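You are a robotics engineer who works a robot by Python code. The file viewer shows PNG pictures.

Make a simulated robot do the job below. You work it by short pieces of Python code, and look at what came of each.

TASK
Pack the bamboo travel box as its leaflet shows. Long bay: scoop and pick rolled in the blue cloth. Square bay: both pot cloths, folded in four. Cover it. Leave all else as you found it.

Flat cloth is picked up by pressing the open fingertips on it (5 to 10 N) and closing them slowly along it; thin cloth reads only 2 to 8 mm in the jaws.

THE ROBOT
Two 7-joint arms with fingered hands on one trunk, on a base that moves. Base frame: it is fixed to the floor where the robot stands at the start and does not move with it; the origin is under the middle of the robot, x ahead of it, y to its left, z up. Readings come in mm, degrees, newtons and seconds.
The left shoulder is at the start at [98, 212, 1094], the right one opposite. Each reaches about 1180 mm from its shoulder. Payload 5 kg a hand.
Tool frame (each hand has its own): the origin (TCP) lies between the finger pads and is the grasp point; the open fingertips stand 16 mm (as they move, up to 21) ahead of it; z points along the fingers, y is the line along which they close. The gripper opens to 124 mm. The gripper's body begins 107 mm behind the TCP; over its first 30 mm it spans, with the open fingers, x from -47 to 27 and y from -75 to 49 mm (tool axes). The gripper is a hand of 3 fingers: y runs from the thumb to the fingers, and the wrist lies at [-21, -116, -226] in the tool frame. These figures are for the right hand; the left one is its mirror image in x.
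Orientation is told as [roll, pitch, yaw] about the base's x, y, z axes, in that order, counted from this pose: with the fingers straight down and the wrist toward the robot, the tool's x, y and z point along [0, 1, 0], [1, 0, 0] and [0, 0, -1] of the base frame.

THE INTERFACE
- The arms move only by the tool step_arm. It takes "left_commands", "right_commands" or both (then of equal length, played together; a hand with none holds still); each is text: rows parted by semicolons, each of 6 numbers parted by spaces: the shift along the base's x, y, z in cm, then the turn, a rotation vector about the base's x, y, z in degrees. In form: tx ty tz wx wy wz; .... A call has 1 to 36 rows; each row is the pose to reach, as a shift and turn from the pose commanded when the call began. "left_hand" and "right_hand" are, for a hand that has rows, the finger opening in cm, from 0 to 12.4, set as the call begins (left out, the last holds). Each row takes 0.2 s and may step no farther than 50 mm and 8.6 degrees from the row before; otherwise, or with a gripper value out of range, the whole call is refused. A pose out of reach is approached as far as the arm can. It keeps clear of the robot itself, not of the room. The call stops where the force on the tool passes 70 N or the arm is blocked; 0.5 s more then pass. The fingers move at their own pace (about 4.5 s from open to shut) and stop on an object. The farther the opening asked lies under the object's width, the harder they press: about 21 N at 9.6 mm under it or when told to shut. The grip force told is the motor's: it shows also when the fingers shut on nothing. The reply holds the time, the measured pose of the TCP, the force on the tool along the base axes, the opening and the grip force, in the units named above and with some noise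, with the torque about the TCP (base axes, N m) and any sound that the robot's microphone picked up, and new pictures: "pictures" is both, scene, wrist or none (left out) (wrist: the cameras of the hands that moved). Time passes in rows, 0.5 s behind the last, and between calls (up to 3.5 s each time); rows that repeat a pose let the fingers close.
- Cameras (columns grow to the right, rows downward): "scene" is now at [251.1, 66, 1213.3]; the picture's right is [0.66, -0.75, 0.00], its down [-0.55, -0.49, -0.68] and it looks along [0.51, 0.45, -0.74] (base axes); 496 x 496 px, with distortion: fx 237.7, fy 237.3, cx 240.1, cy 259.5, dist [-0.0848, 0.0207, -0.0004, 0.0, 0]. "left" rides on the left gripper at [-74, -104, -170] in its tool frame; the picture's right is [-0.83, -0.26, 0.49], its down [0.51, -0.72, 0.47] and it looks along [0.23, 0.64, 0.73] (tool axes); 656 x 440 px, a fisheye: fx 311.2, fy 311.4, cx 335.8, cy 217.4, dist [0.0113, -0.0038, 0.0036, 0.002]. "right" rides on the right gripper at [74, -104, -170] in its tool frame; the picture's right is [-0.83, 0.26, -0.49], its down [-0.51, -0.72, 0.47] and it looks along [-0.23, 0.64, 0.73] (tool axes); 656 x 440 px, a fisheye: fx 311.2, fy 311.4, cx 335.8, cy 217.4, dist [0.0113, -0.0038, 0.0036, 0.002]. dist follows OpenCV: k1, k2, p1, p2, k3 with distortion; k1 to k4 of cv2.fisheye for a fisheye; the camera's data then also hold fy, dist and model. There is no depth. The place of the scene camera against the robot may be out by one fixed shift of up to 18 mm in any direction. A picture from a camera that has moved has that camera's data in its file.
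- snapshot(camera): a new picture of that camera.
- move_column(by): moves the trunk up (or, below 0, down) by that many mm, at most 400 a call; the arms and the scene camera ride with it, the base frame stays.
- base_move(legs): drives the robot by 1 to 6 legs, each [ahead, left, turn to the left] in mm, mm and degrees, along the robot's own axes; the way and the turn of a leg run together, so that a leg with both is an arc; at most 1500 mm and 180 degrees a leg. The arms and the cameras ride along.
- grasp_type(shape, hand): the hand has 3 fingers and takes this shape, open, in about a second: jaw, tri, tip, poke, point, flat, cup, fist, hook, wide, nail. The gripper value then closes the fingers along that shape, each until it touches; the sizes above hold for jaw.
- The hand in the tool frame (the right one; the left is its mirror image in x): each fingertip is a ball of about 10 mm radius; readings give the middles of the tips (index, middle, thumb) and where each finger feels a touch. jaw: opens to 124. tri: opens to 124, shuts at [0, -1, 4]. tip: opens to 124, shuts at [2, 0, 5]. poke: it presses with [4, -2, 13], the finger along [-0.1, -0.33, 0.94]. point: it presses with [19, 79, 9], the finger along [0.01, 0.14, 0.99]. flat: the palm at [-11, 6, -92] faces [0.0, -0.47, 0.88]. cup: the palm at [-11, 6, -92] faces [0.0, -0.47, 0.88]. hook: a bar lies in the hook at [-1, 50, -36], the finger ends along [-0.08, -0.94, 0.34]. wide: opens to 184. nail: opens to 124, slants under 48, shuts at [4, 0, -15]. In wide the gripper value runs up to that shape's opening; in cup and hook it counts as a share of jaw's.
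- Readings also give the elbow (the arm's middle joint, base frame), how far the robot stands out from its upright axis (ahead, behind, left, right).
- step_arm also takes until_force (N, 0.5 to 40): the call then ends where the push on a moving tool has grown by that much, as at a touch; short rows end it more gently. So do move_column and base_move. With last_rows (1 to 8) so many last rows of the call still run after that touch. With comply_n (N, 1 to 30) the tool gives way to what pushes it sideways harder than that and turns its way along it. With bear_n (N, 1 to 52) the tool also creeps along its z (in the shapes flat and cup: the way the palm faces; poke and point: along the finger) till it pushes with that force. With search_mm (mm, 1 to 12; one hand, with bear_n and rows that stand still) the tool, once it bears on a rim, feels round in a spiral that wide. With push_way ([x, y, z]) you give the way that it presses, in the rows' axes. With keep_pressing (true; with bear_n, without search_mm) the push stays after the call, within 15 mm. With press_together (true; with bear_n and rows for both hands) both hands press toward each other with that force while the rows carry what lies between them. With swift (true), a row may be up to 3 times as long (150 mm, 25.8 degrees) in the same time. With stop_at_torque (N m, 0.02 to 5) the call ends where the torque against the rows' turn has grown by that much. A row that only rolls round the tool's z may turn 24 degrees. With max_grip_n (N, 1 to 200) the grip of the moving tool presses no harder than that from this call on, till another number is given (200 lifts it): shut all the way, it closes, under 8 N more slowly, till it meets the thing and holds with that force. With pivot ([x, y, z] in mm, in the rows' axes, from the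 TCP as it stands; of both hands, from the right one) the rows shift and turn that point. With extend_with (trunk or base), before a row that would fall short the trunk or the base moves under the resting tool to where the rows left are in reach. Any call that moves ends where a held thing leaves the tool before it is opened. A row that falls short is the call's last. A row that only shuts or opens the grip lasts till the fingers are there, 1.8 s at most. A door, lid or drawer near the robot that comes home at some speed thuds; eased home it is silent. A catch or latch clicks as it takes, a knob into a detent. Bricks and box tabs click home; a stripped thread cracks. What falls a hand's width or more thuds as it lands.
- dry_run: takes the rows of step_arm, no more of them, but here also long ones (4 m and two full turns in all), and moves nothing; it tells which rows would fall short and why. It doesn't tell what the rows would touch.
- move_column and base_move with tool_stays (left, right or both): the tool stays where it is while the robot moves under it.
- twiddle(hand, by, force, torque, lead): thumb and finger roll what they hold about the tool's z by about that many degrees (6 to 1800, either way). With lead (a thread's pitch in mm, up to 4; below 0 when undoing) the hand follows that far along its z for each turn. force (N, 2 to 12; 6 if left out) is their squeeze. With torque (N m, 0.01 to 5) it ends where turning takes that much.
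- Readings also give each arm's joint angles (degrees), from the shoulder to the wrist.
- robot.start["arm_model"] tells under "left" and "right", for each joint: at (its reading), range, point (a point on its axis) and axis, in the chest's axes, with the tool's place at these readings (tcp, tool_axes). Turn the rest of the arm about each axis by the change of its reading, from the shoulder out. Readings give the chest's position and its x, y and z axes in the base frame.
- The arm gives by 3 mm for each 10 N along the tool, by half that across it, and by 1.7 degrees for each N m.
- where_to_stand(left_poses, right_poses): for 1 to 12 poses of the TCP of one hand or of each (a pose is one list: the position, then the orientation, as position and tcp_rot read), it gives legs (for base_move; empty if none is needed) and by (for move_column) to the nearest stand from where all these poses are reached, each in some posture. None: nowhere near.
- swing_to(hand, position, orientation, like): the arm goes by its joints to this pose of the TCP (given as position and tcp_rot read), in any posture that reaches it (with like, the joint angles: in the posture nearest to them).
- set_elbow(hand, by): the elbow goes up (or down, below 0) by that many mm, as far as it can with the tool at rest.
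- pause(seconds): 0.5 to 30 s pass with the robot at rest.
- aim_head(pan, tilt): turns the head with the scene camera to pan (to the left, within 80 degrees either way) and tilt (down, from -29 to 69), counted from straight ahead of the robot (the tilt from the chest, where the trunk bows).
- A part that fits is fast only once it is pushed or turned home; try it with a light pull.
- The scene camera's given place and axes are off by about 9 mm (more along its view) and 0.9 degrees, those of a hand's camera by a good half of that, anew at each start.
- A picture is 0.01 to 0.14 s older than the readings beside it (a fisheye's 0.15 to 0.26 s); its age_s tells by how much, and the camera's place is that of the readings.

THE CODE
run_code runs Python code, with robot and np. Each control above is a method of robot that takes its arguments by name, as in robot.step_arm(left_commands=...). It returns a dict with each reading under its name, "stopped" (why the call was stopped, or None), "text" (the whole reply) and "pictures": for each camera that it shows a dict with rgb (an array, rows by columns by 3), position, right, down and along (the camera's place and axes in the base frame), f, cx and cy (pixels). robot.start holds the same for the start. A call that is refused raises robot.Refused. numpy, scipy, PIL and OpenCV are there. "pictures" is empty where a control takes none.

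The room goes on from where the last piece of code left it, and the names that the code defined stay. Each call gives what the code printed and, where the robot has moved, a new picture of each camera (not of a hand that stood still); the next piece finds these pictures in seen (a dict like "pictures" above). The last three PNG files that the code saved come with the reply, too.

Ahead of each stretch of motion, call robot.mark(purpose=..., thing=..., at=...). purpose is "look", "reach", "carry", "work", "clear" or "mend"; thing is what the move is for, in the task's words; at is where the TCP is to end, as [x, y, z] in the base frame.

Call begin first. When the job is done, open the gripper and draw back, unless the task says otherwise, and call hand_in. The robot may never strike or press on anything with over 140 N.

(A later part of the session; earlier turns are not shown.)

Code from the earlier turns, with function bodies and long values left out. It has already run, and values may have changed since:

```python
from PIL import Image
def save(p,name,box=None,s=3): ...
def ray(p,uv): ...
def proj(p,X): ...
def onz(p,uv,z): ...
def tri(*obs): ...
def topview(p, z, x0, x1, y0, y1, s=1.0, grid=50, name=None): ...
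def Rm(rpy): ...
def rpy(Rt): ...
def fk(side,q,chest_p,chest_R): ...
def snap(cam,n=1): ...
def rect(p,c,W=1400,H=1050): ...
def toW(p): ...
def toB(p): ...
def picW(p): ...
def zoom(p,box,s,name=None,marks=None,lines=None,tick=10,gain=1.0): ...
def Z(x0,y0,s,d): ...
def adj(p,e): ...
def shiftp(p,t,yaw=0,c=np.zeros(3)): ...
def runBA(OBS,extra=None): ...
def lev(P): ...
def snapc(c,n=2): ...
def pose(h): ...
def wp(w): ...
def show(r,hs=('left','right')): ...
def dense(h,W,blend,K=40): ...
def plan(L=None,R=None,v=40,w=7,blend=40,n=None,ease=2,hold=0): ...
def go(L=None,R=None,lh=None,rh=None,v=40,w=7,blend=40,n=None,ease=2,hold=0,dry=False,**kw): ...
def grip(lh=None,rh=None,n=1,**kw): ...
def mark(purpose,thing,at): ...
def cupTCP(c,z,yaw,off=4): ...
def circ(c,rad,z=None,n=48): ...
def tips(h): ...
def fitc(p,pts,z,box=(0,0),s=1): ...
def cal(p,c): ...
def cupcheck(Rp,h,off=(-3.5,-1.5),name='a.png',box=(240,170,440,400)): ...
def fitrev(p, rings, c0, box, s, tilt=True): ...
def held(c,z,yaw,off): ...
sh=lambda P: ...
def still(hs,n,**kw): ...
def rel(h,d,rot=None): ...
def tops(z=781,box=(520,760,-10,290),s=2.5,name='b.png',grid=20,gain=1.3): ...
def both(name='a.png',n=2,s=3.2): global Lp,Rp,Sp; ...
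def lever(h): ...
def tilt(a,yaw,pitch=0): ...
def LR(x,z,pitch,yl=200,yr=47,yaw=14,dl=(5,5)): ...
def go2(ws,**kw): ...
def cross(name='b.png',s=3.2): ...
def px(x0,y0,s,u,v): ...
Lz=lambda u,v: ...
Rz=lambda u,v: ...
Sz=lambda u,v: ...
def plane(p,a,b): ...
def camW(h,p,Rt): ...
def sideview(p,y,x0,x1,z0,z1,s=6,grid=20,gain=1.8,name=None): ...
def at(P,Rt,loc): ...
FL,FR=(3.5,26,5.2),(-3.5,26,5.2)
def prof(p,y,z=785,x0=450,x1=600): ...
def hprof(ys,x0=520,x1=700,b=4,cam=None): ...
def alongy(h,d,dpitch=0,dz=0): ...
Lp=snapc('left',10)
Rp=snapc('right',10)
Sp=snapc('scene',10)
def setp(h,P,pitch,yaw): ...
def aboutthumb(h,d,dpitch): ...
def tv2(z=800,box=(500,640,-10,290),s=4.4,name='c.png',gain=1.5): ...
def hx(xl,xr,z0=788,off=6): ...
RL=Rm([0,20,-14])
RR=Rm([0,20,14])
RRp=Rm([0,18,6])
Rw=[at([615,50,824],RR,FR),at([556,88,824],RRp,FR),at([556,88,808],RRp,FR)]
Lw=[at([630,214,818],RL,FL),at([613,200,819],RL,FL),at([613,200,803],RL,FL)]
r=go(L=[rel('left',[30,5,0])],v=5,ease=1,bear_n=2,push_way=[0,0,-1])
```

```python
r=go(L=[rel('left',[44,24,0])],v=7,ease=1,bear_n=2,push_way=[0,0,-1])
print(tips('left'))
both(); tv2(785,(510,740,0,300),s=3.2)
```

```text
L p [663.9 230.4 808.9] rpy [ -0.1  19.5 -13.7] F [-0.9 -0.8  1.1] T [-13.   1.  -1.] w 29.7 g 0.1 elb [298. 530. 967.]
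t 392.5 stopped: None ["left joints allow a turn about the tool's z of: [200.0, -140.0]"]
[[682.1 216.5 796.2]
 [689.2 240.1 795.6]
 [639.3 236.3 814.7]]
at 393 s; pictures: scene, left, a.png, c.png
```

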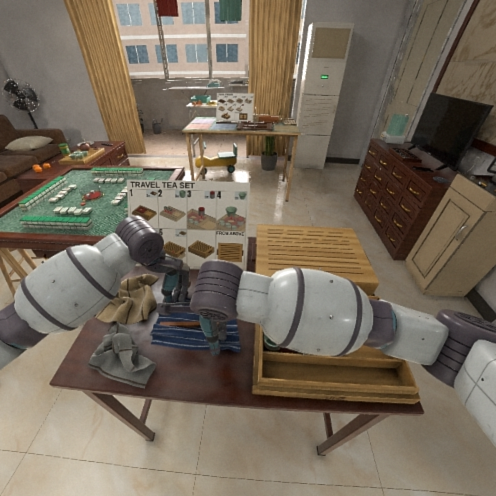

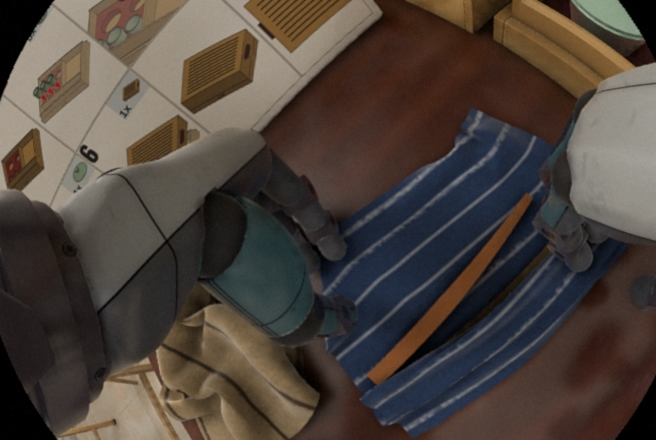

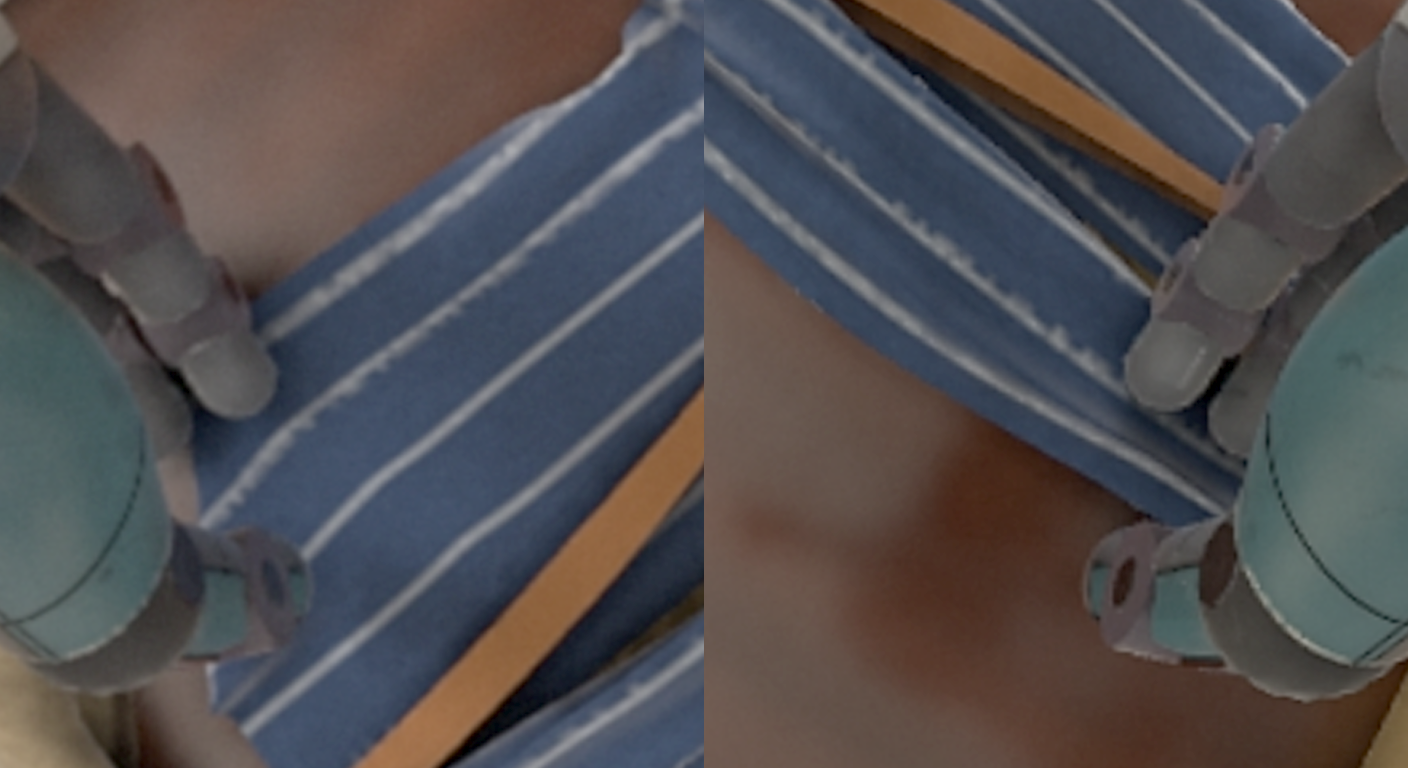

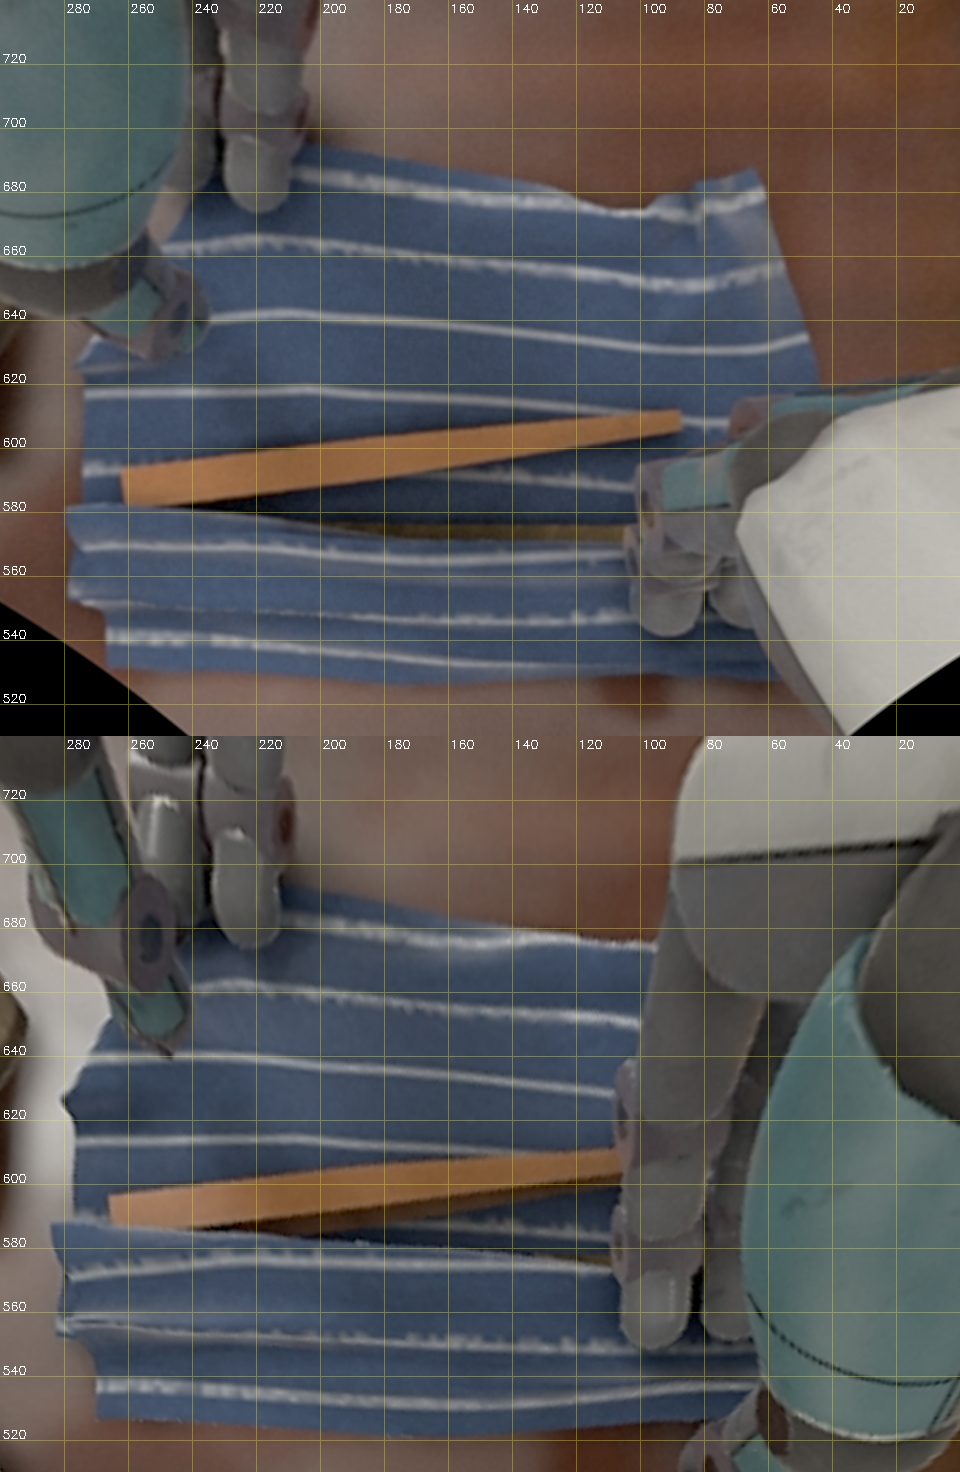

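```python
mark('mend','pick',[570,80,810])
RR=Rm([0,25,10])
Rw=[at([558,87,822],Rm([0,20,8]),FR),at([624,83,822],RR,FR),at([625,83,795],RR,FR),at([615,83,793.5],RR,FR),at([593,83,793.5],RR,FR)]
go(R=Rw,v=12,blend=8,dry=True)
r=go(R=Rw,v=[14,20,10,7,7],blend=8,hold=1)
print(tips('right'))
both(); tv2(786,(510,740,0,300),s=3.2)
```

```text
DRY [14] every row is in reach
right fingertips at the last pose, as now bent (base frame): [[838.0, 681.0, 790.0], [815.0, 671.0, 790.0], [814.0, 718.0, 813.0]]
R p [571.3  82.4 805. ] rpy [-0.4 25.2  9.9] F [0.4 1.  1.4] T [-14.  -4.   1.] w 31.2 g 0.0 elb [ 458. -365. 1006.]
t 396.2 stopped: None ["right joints allow a turn about the tool's z of: [30.0, -210.0]"]
[[589.7  94.3 789.1]
 [594.2  69.8 790. ]
 [546.8  78.  813.1]]
at 396 s; pictures: scene, right, a.png, c.png
```

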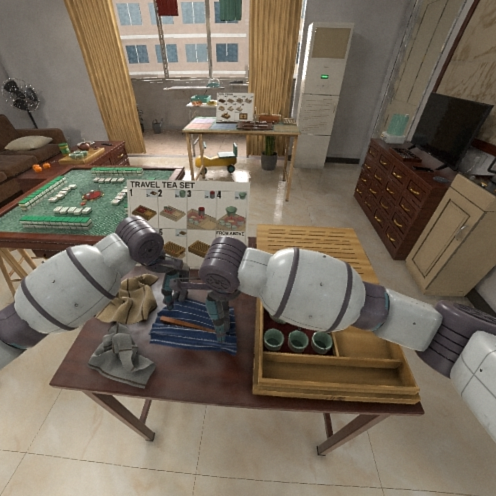

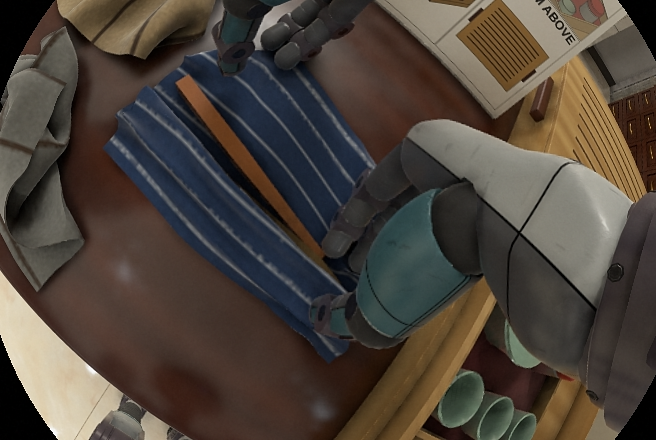

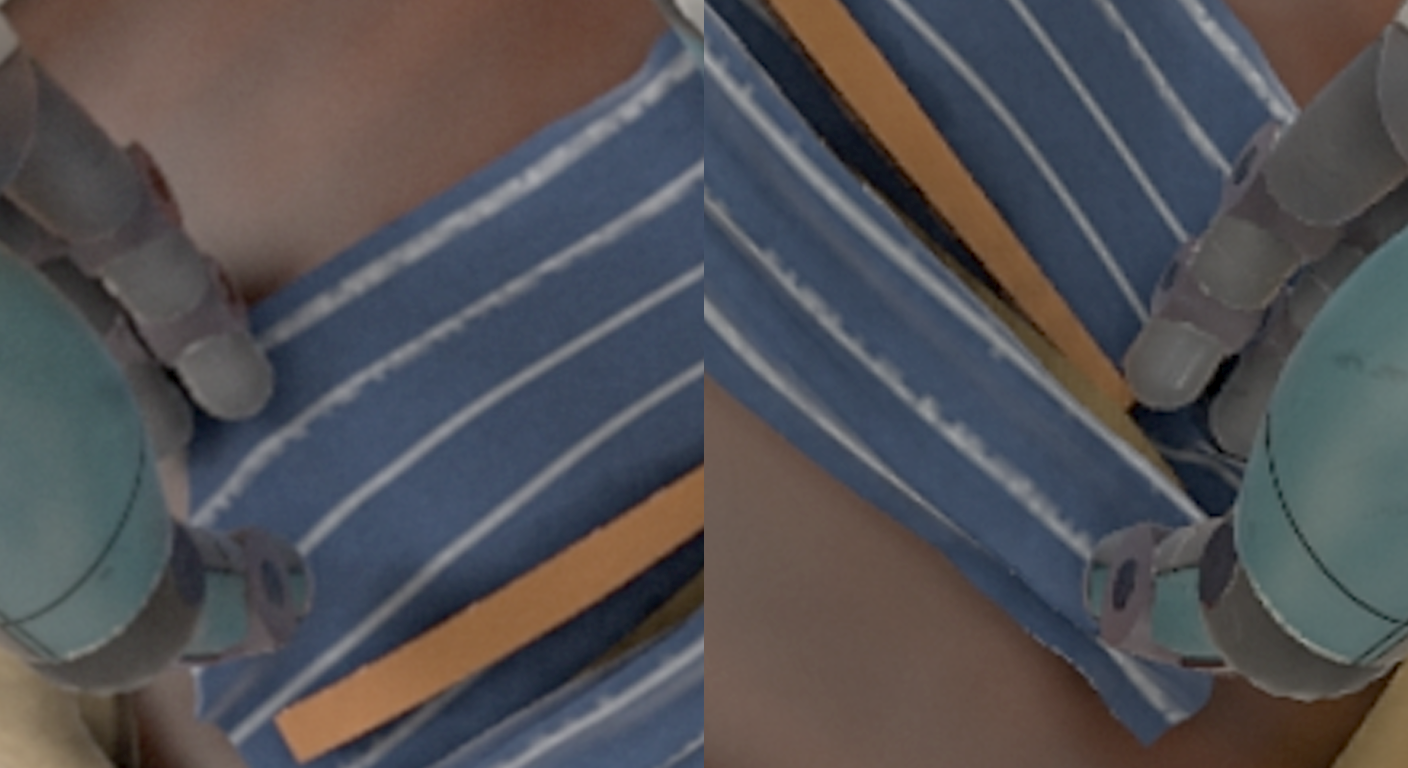

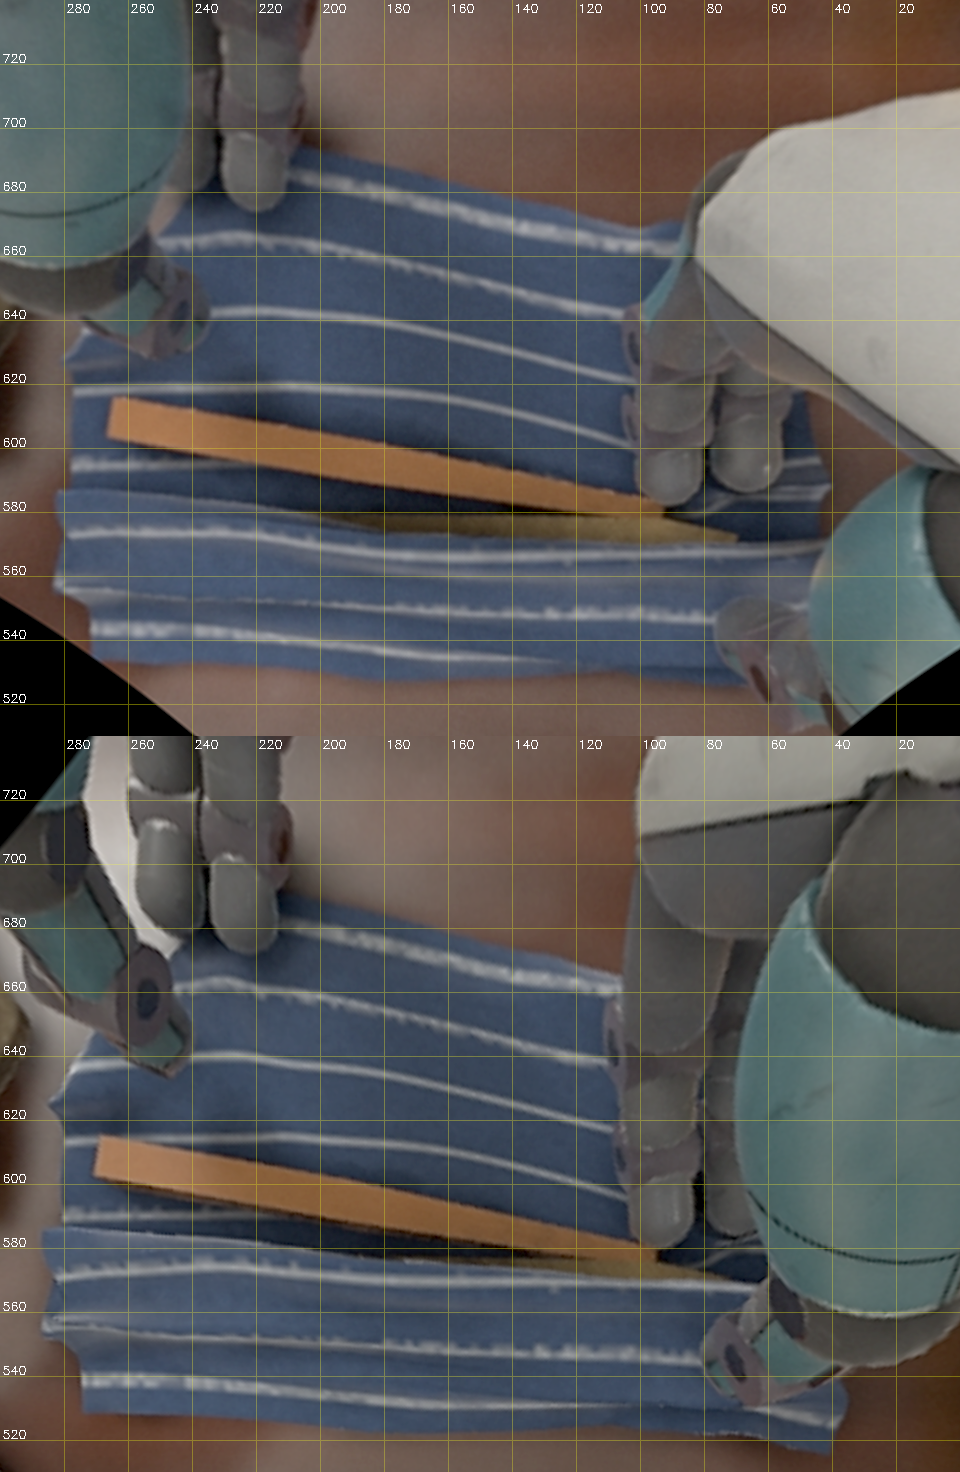

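```python
im=np.hstack([topview(Lp,784,480,720,220,400,3.2,grid=20),topview(Rp,784,480,720,220,400,3.2,grid=20)])
Image.fromarray((255*(im/255.)**(1/1.5)).astype(np.uint8)).save('a.png')
topview(Sp,784,400,820,0,500,2.4,grid=50,name='b.png')
```

```text
at 396 s; pictures: a.png, b.png
```

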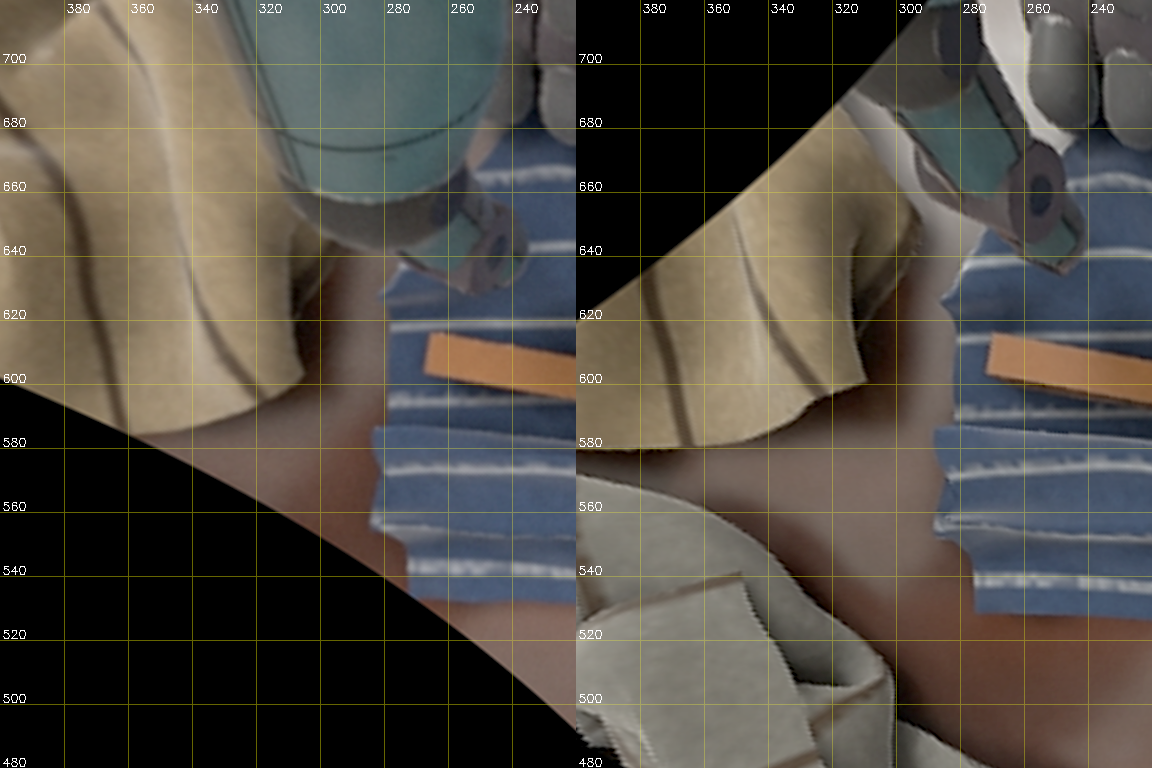

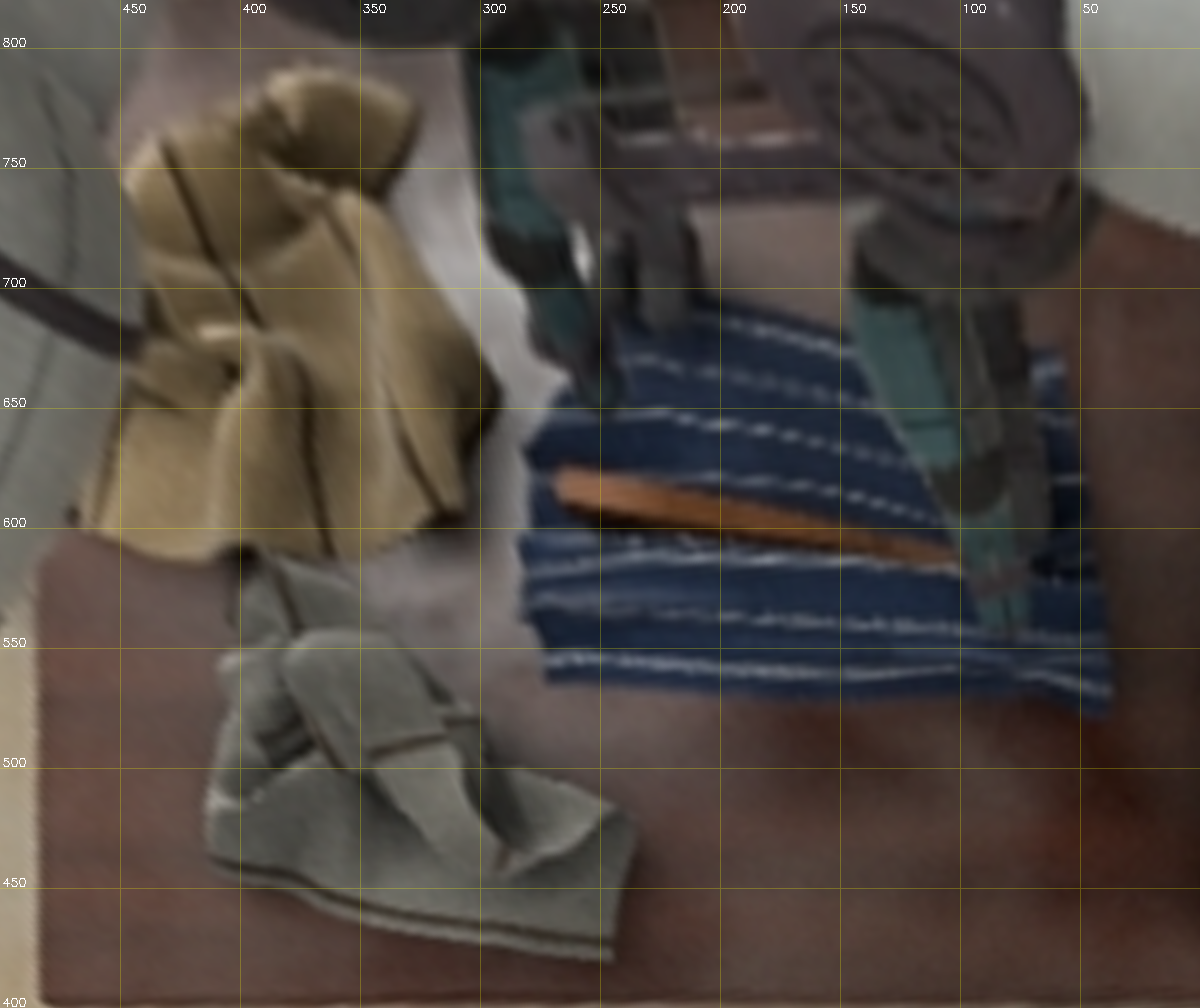

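```python
mark('mend','pick',[580,270,812])
RL=Rm([6,22,-14])
IL=np.array([-9,26,5.2])
Lw=[at([680,222,822],Rm([0,20,-14]),IL),at([612,282,822],RL,IL),at([611,281,798.5],RL,IL),at([607,271,798.5],RL,IL),at([599,253,798.5],RL,IL)]
r=go(L=Lw,v=[12,22,10,7,7],blend=8,hold=1)
print(tips('left'))
both(); tv2(786,(510,740,0,300),s=3.2)
```

```text
L p [580.3 266.3 813.9] rpy [  6.3  22.3 -13.9] F [ 0.5  0.2 -1.1] T [-5.  6.  4.] w 30.1 g 0.1 elb [249. 575. 987.]
t 399.4 stopped: None ["left joints allow a turn about the tool's z of: [210.0, -30.0]"]
[[598.1 253.7 799.1]
 [605.7 276.3 801.1]
 [556.1 272.5 820.9]]
at 399 s; pictures: scene, left, a.png, c.png
```

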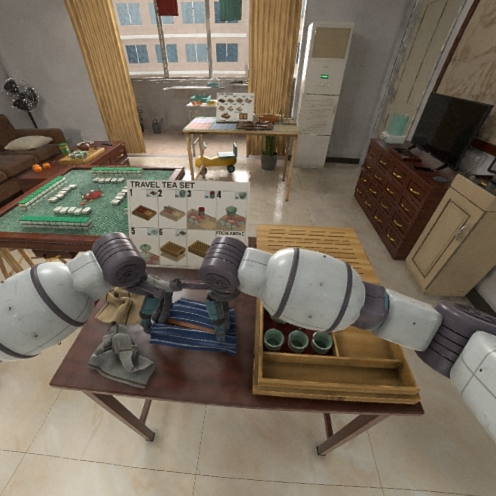

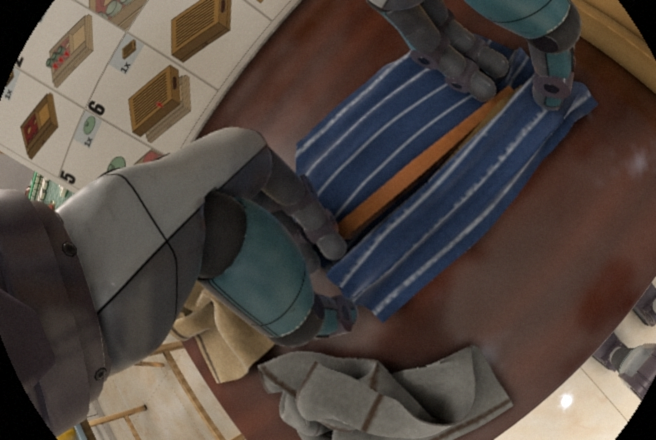

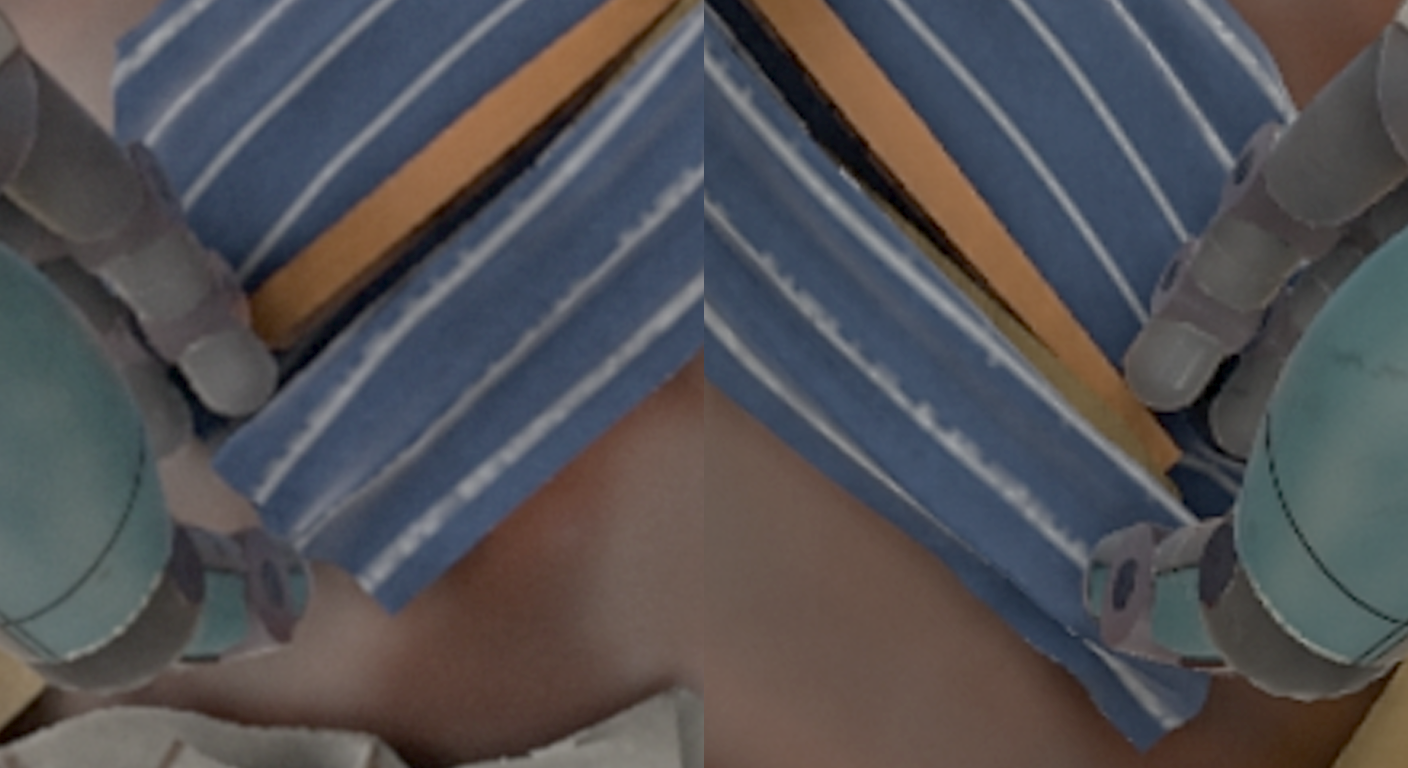

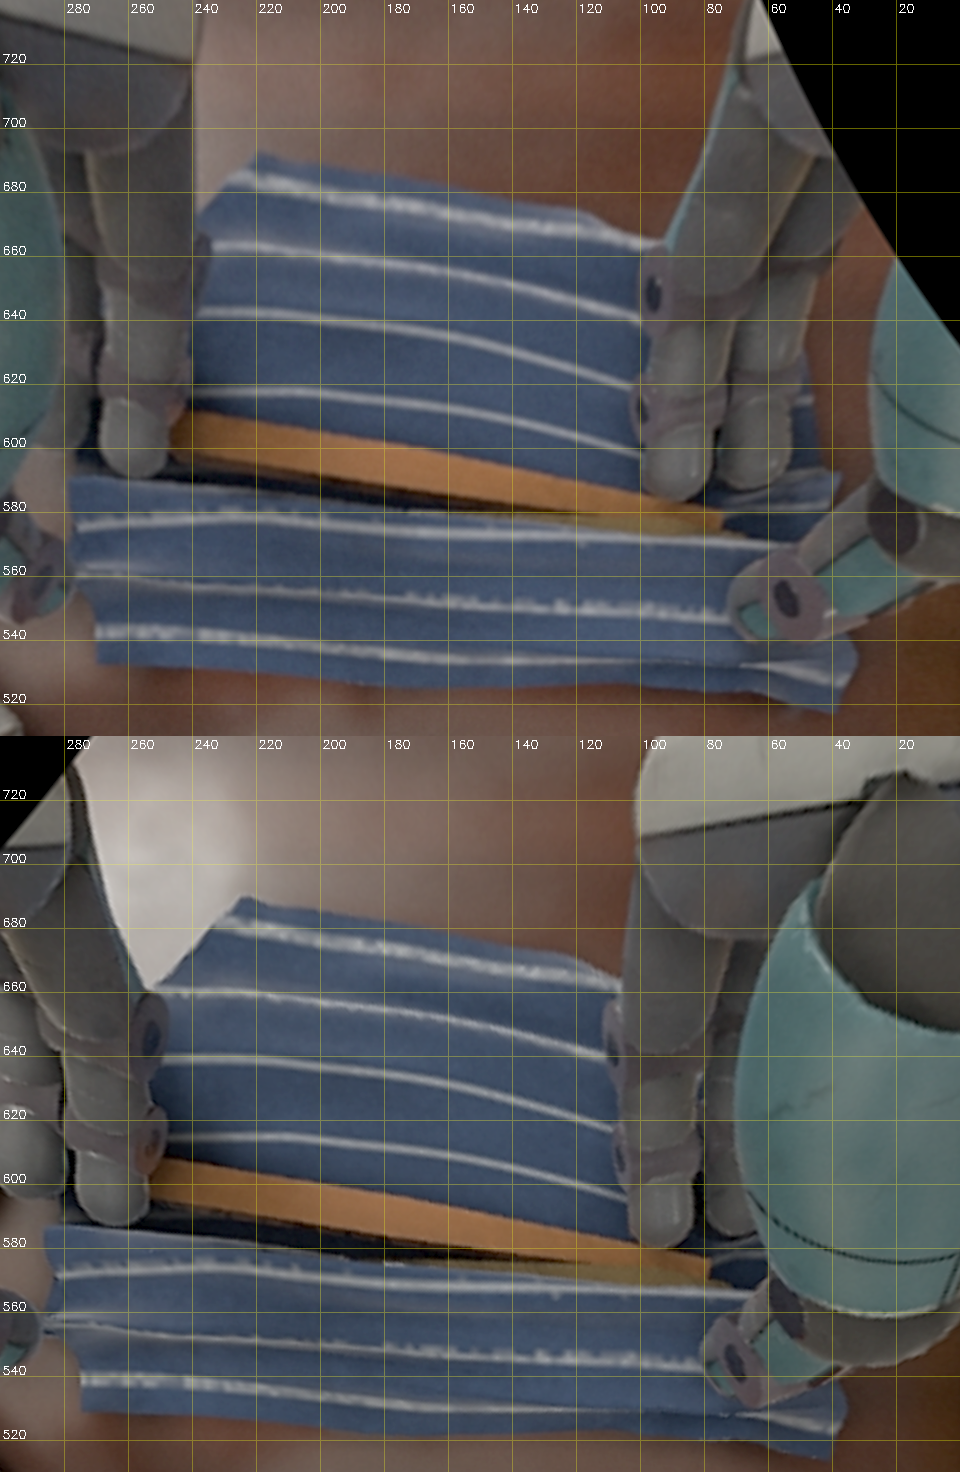

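```python
mark('work','blue cloth (roll scoop and pick)',[585,232,823])
RL=Rm([0,22,-12]); RRp=Rm([0,20,6])
Rw=[at([592,82,820],Rm([0,24,9]),FR),at([558,82,821],RRp,FR),at([558,82,804],RRp,FR)]
Lw=[at([596,262,830],Rm([4,22,-14]),FL),at([534,234,830],RL,FL),at([534,232,797.5],RL,FL)]
r=go(L=Lw,R=Rw,v=16,blend=12)
r=still(('right',),6,bear_n=10,push_way=[0,0,-1],keep_pressing=True); print(tips('right'))
r=go(L=[at([545,232,798],RL,FL),at([549,232,806],RL,FL),at([559,232,810.5],RL,FL)],v=5,blend=4,ease=1); print(tips('left'))
both(); tv2(795,(510,700,0,300),s=3.6)
```

```text
L p [511.1 233.7 812.2] rpy [ -0.2  21.8 -12.3] F [ 0.2  0.3 -0.4] T [-10.   3.   3.] w 30.1 g 0.1 elb [209. 593. 988.]
R p [534.6  83.7 818.1] rpy [ 0.2 20.   6. ] F [0.2 0.8 0.5] T [-13.   3.   1.] w 31.2 g 0.0 elb [ 449. -376.  998.]
t 401.7 stopped: None ["left joints allow a turn about the tool's z of: [220.0, -20.0]", "right joints allow a turn about the tool's z of: [90.0, -240.0]"]
R p [535.7  84.1 813.3] rpy [ 0.5 19.5  6.1] F [ 0.2  0.2 11.2] T [ -3. -25.  -2.] w 30.1 g 0.0 elb [ 447. -376.  995.]
t 403.5 stopped: None ['right_touch: [[13.7, 23.4, 16.3], -, -]', "right joints allow a turn about the tool's z of: [90.0, -240.0]"]
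[[555.   94.  800.5]
 [559.   70.3 800.2]
 [510.3  81.3 818.9]]
L p [536.5 232.9 824.9] rpy [ -0.6  21.2 -12.4] F [-1.5  3.4 -1.1] T [-75. -38. -29.] w 30.1 g 0.0 elb [227. 584. 985.]
t 405.6 stopped: None ["left joints allow a turn about the tool's z of: [220.0, -20.0]"]
[[555.1 220.1 811.4]
 [561.  243.2 810.8]
 [511.9 238.2 831.4]]
at 406 s; pictures: scene, right, left, a.png, c.png
```

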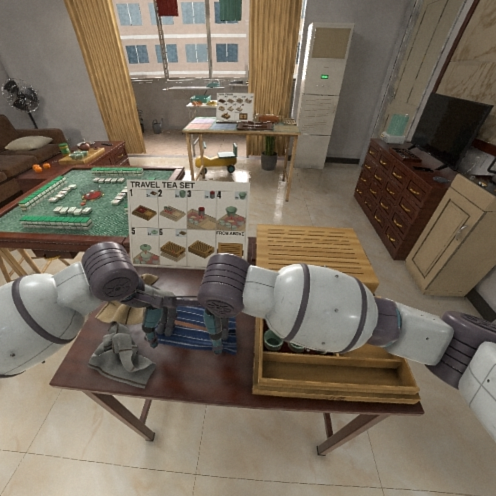

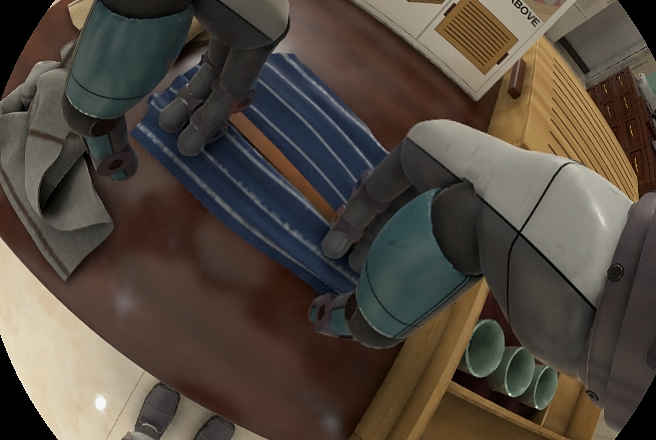

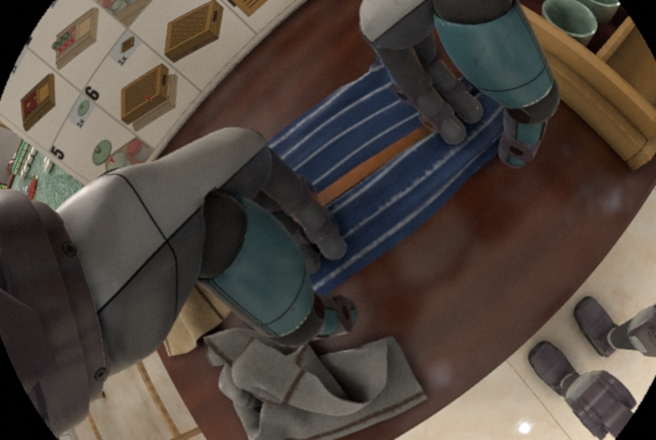

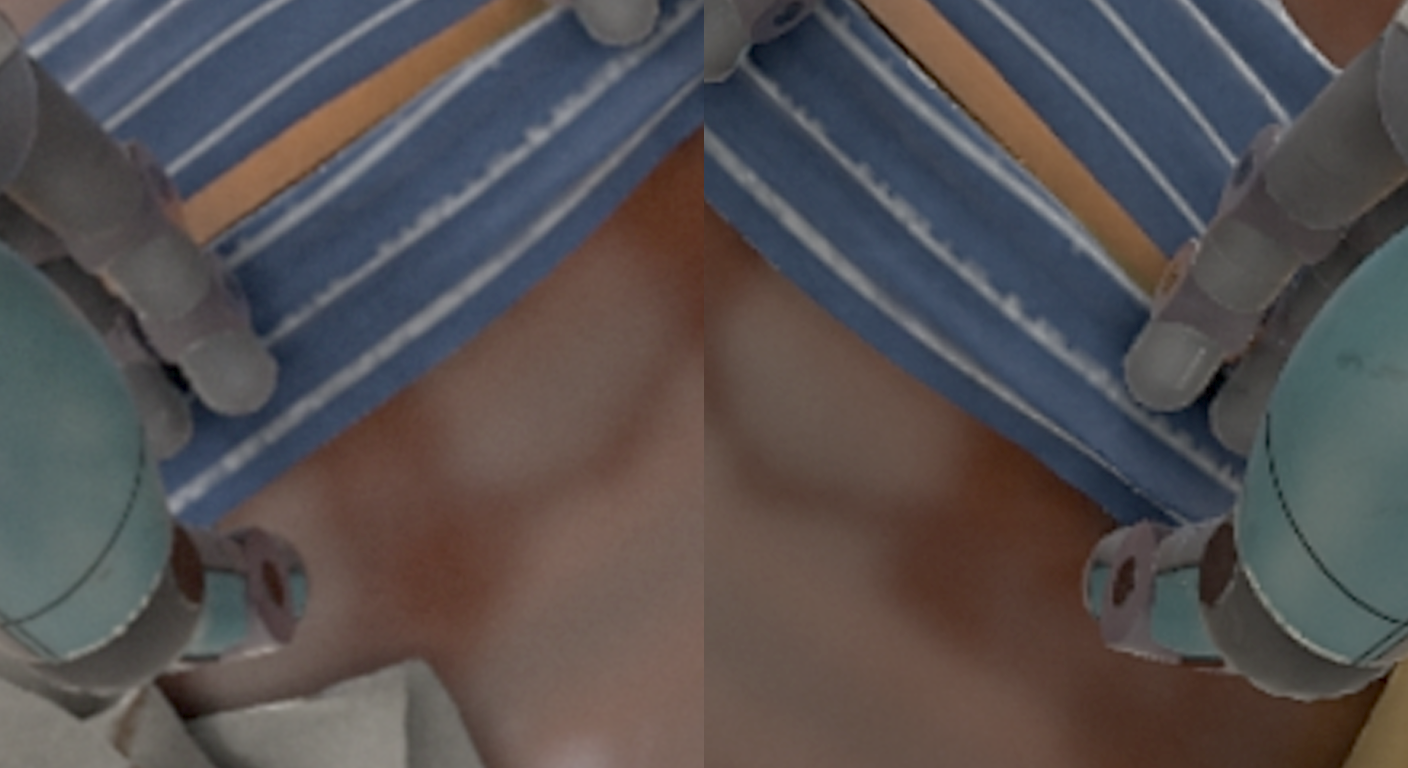

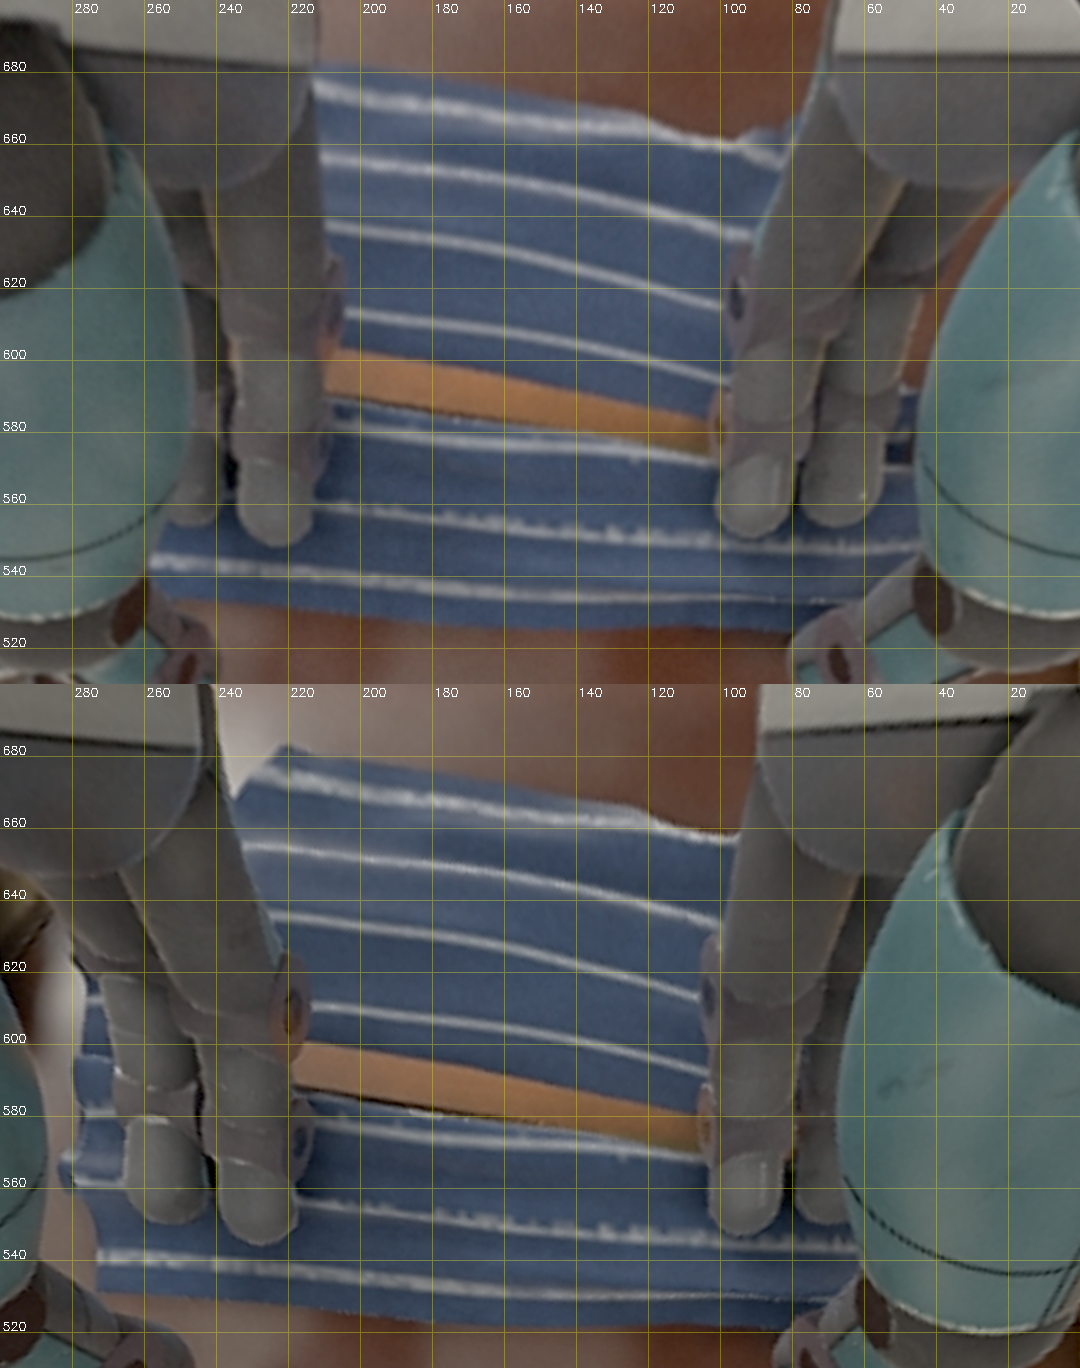

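```python
RL=Rm([0,22,-24])
r=go(L=[at([559,235,808],RL,FL)],v=5,w=5,ease=1); print(tips('left'))
r=still(('left',),4,bear_n=2,push_way=[0,0,-1]); print(tips('left'))
r=go(L=[rel('left',[42,-6,0])],v=6,ease=1,bear_n=2,push_way=[0,0,-1]); print(tips('left')); show(r,('right',))
both(); tv2(795,(510,700,0,300),s=3.6)
```

```text
L p [537.5 240.8 822.3] rpy [  0.8  22.6 -23.3] F [ 0.3  0.4 -1. ] T [-12.   3.   3.] w 30.1 g 0.1 elb [233. 587. 993.]
t 407.1 stopped: None ['right_touch: [[14.2, 26.2, 16.9], -, -]', "left joints allow a turn about the tool's z of: [210.0, -30.0]"]
[[553.  224.9 808.1]
 [563.4 246.4 808. ]
 [514.5 250.6 829.4]]
L p [537.2 240.4 818. ] rpy [  0.8  22.6 -23.3] F [ 0.6  0.5 -1. ] T [-11.   9.   3.] w 30.1 g 0.1 elb [231. 586. 991.]
t 408.4 stopped: None ['right_touch: [[13.3, 26.3, 17.4], -, -]', "left joints allow a turn about the tool's z of: [210.0, -30.0]"]
[[552.7 224.6 803.8]
 [563.2 246.1 803.7]
 [514.3 250.2 825.1]]
L p [579.8 234.5 816.3] rpy [  0.8  22.5 -23.2] F [0.1 0.6 1. ] T [-11.  -4.   4.] w 29.4 g 0.1 elb [260. 565. 980.]
t 410.8 stopped: None ['left_touch: [-, [10.1, 34.8, 7.1], -]', "left joints allow a turn about the tool's z of: [200.0, -130.0]"]
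[[595.  218.2 802.2]
 [606.1 240.3 801.1]
 [556.8 244.3 823.4]]
R p [536.2  83.2 814.4] rpy [ 0.4 19.5  6. ] F [ 1.4 -0.4  9.7] T [ -7. -19.  -4.] w 31.3 g 0.1 elb [ 447. -376.  995.]
t 410.8 stopped: None ['left_touch: [-, [10.1, 34.8, 7.1], -]', "left joints allow a turn about the tool's z of: [200.0, -130.0]"]
at 411 s; pictures: scene, left, a.png, c.png
```

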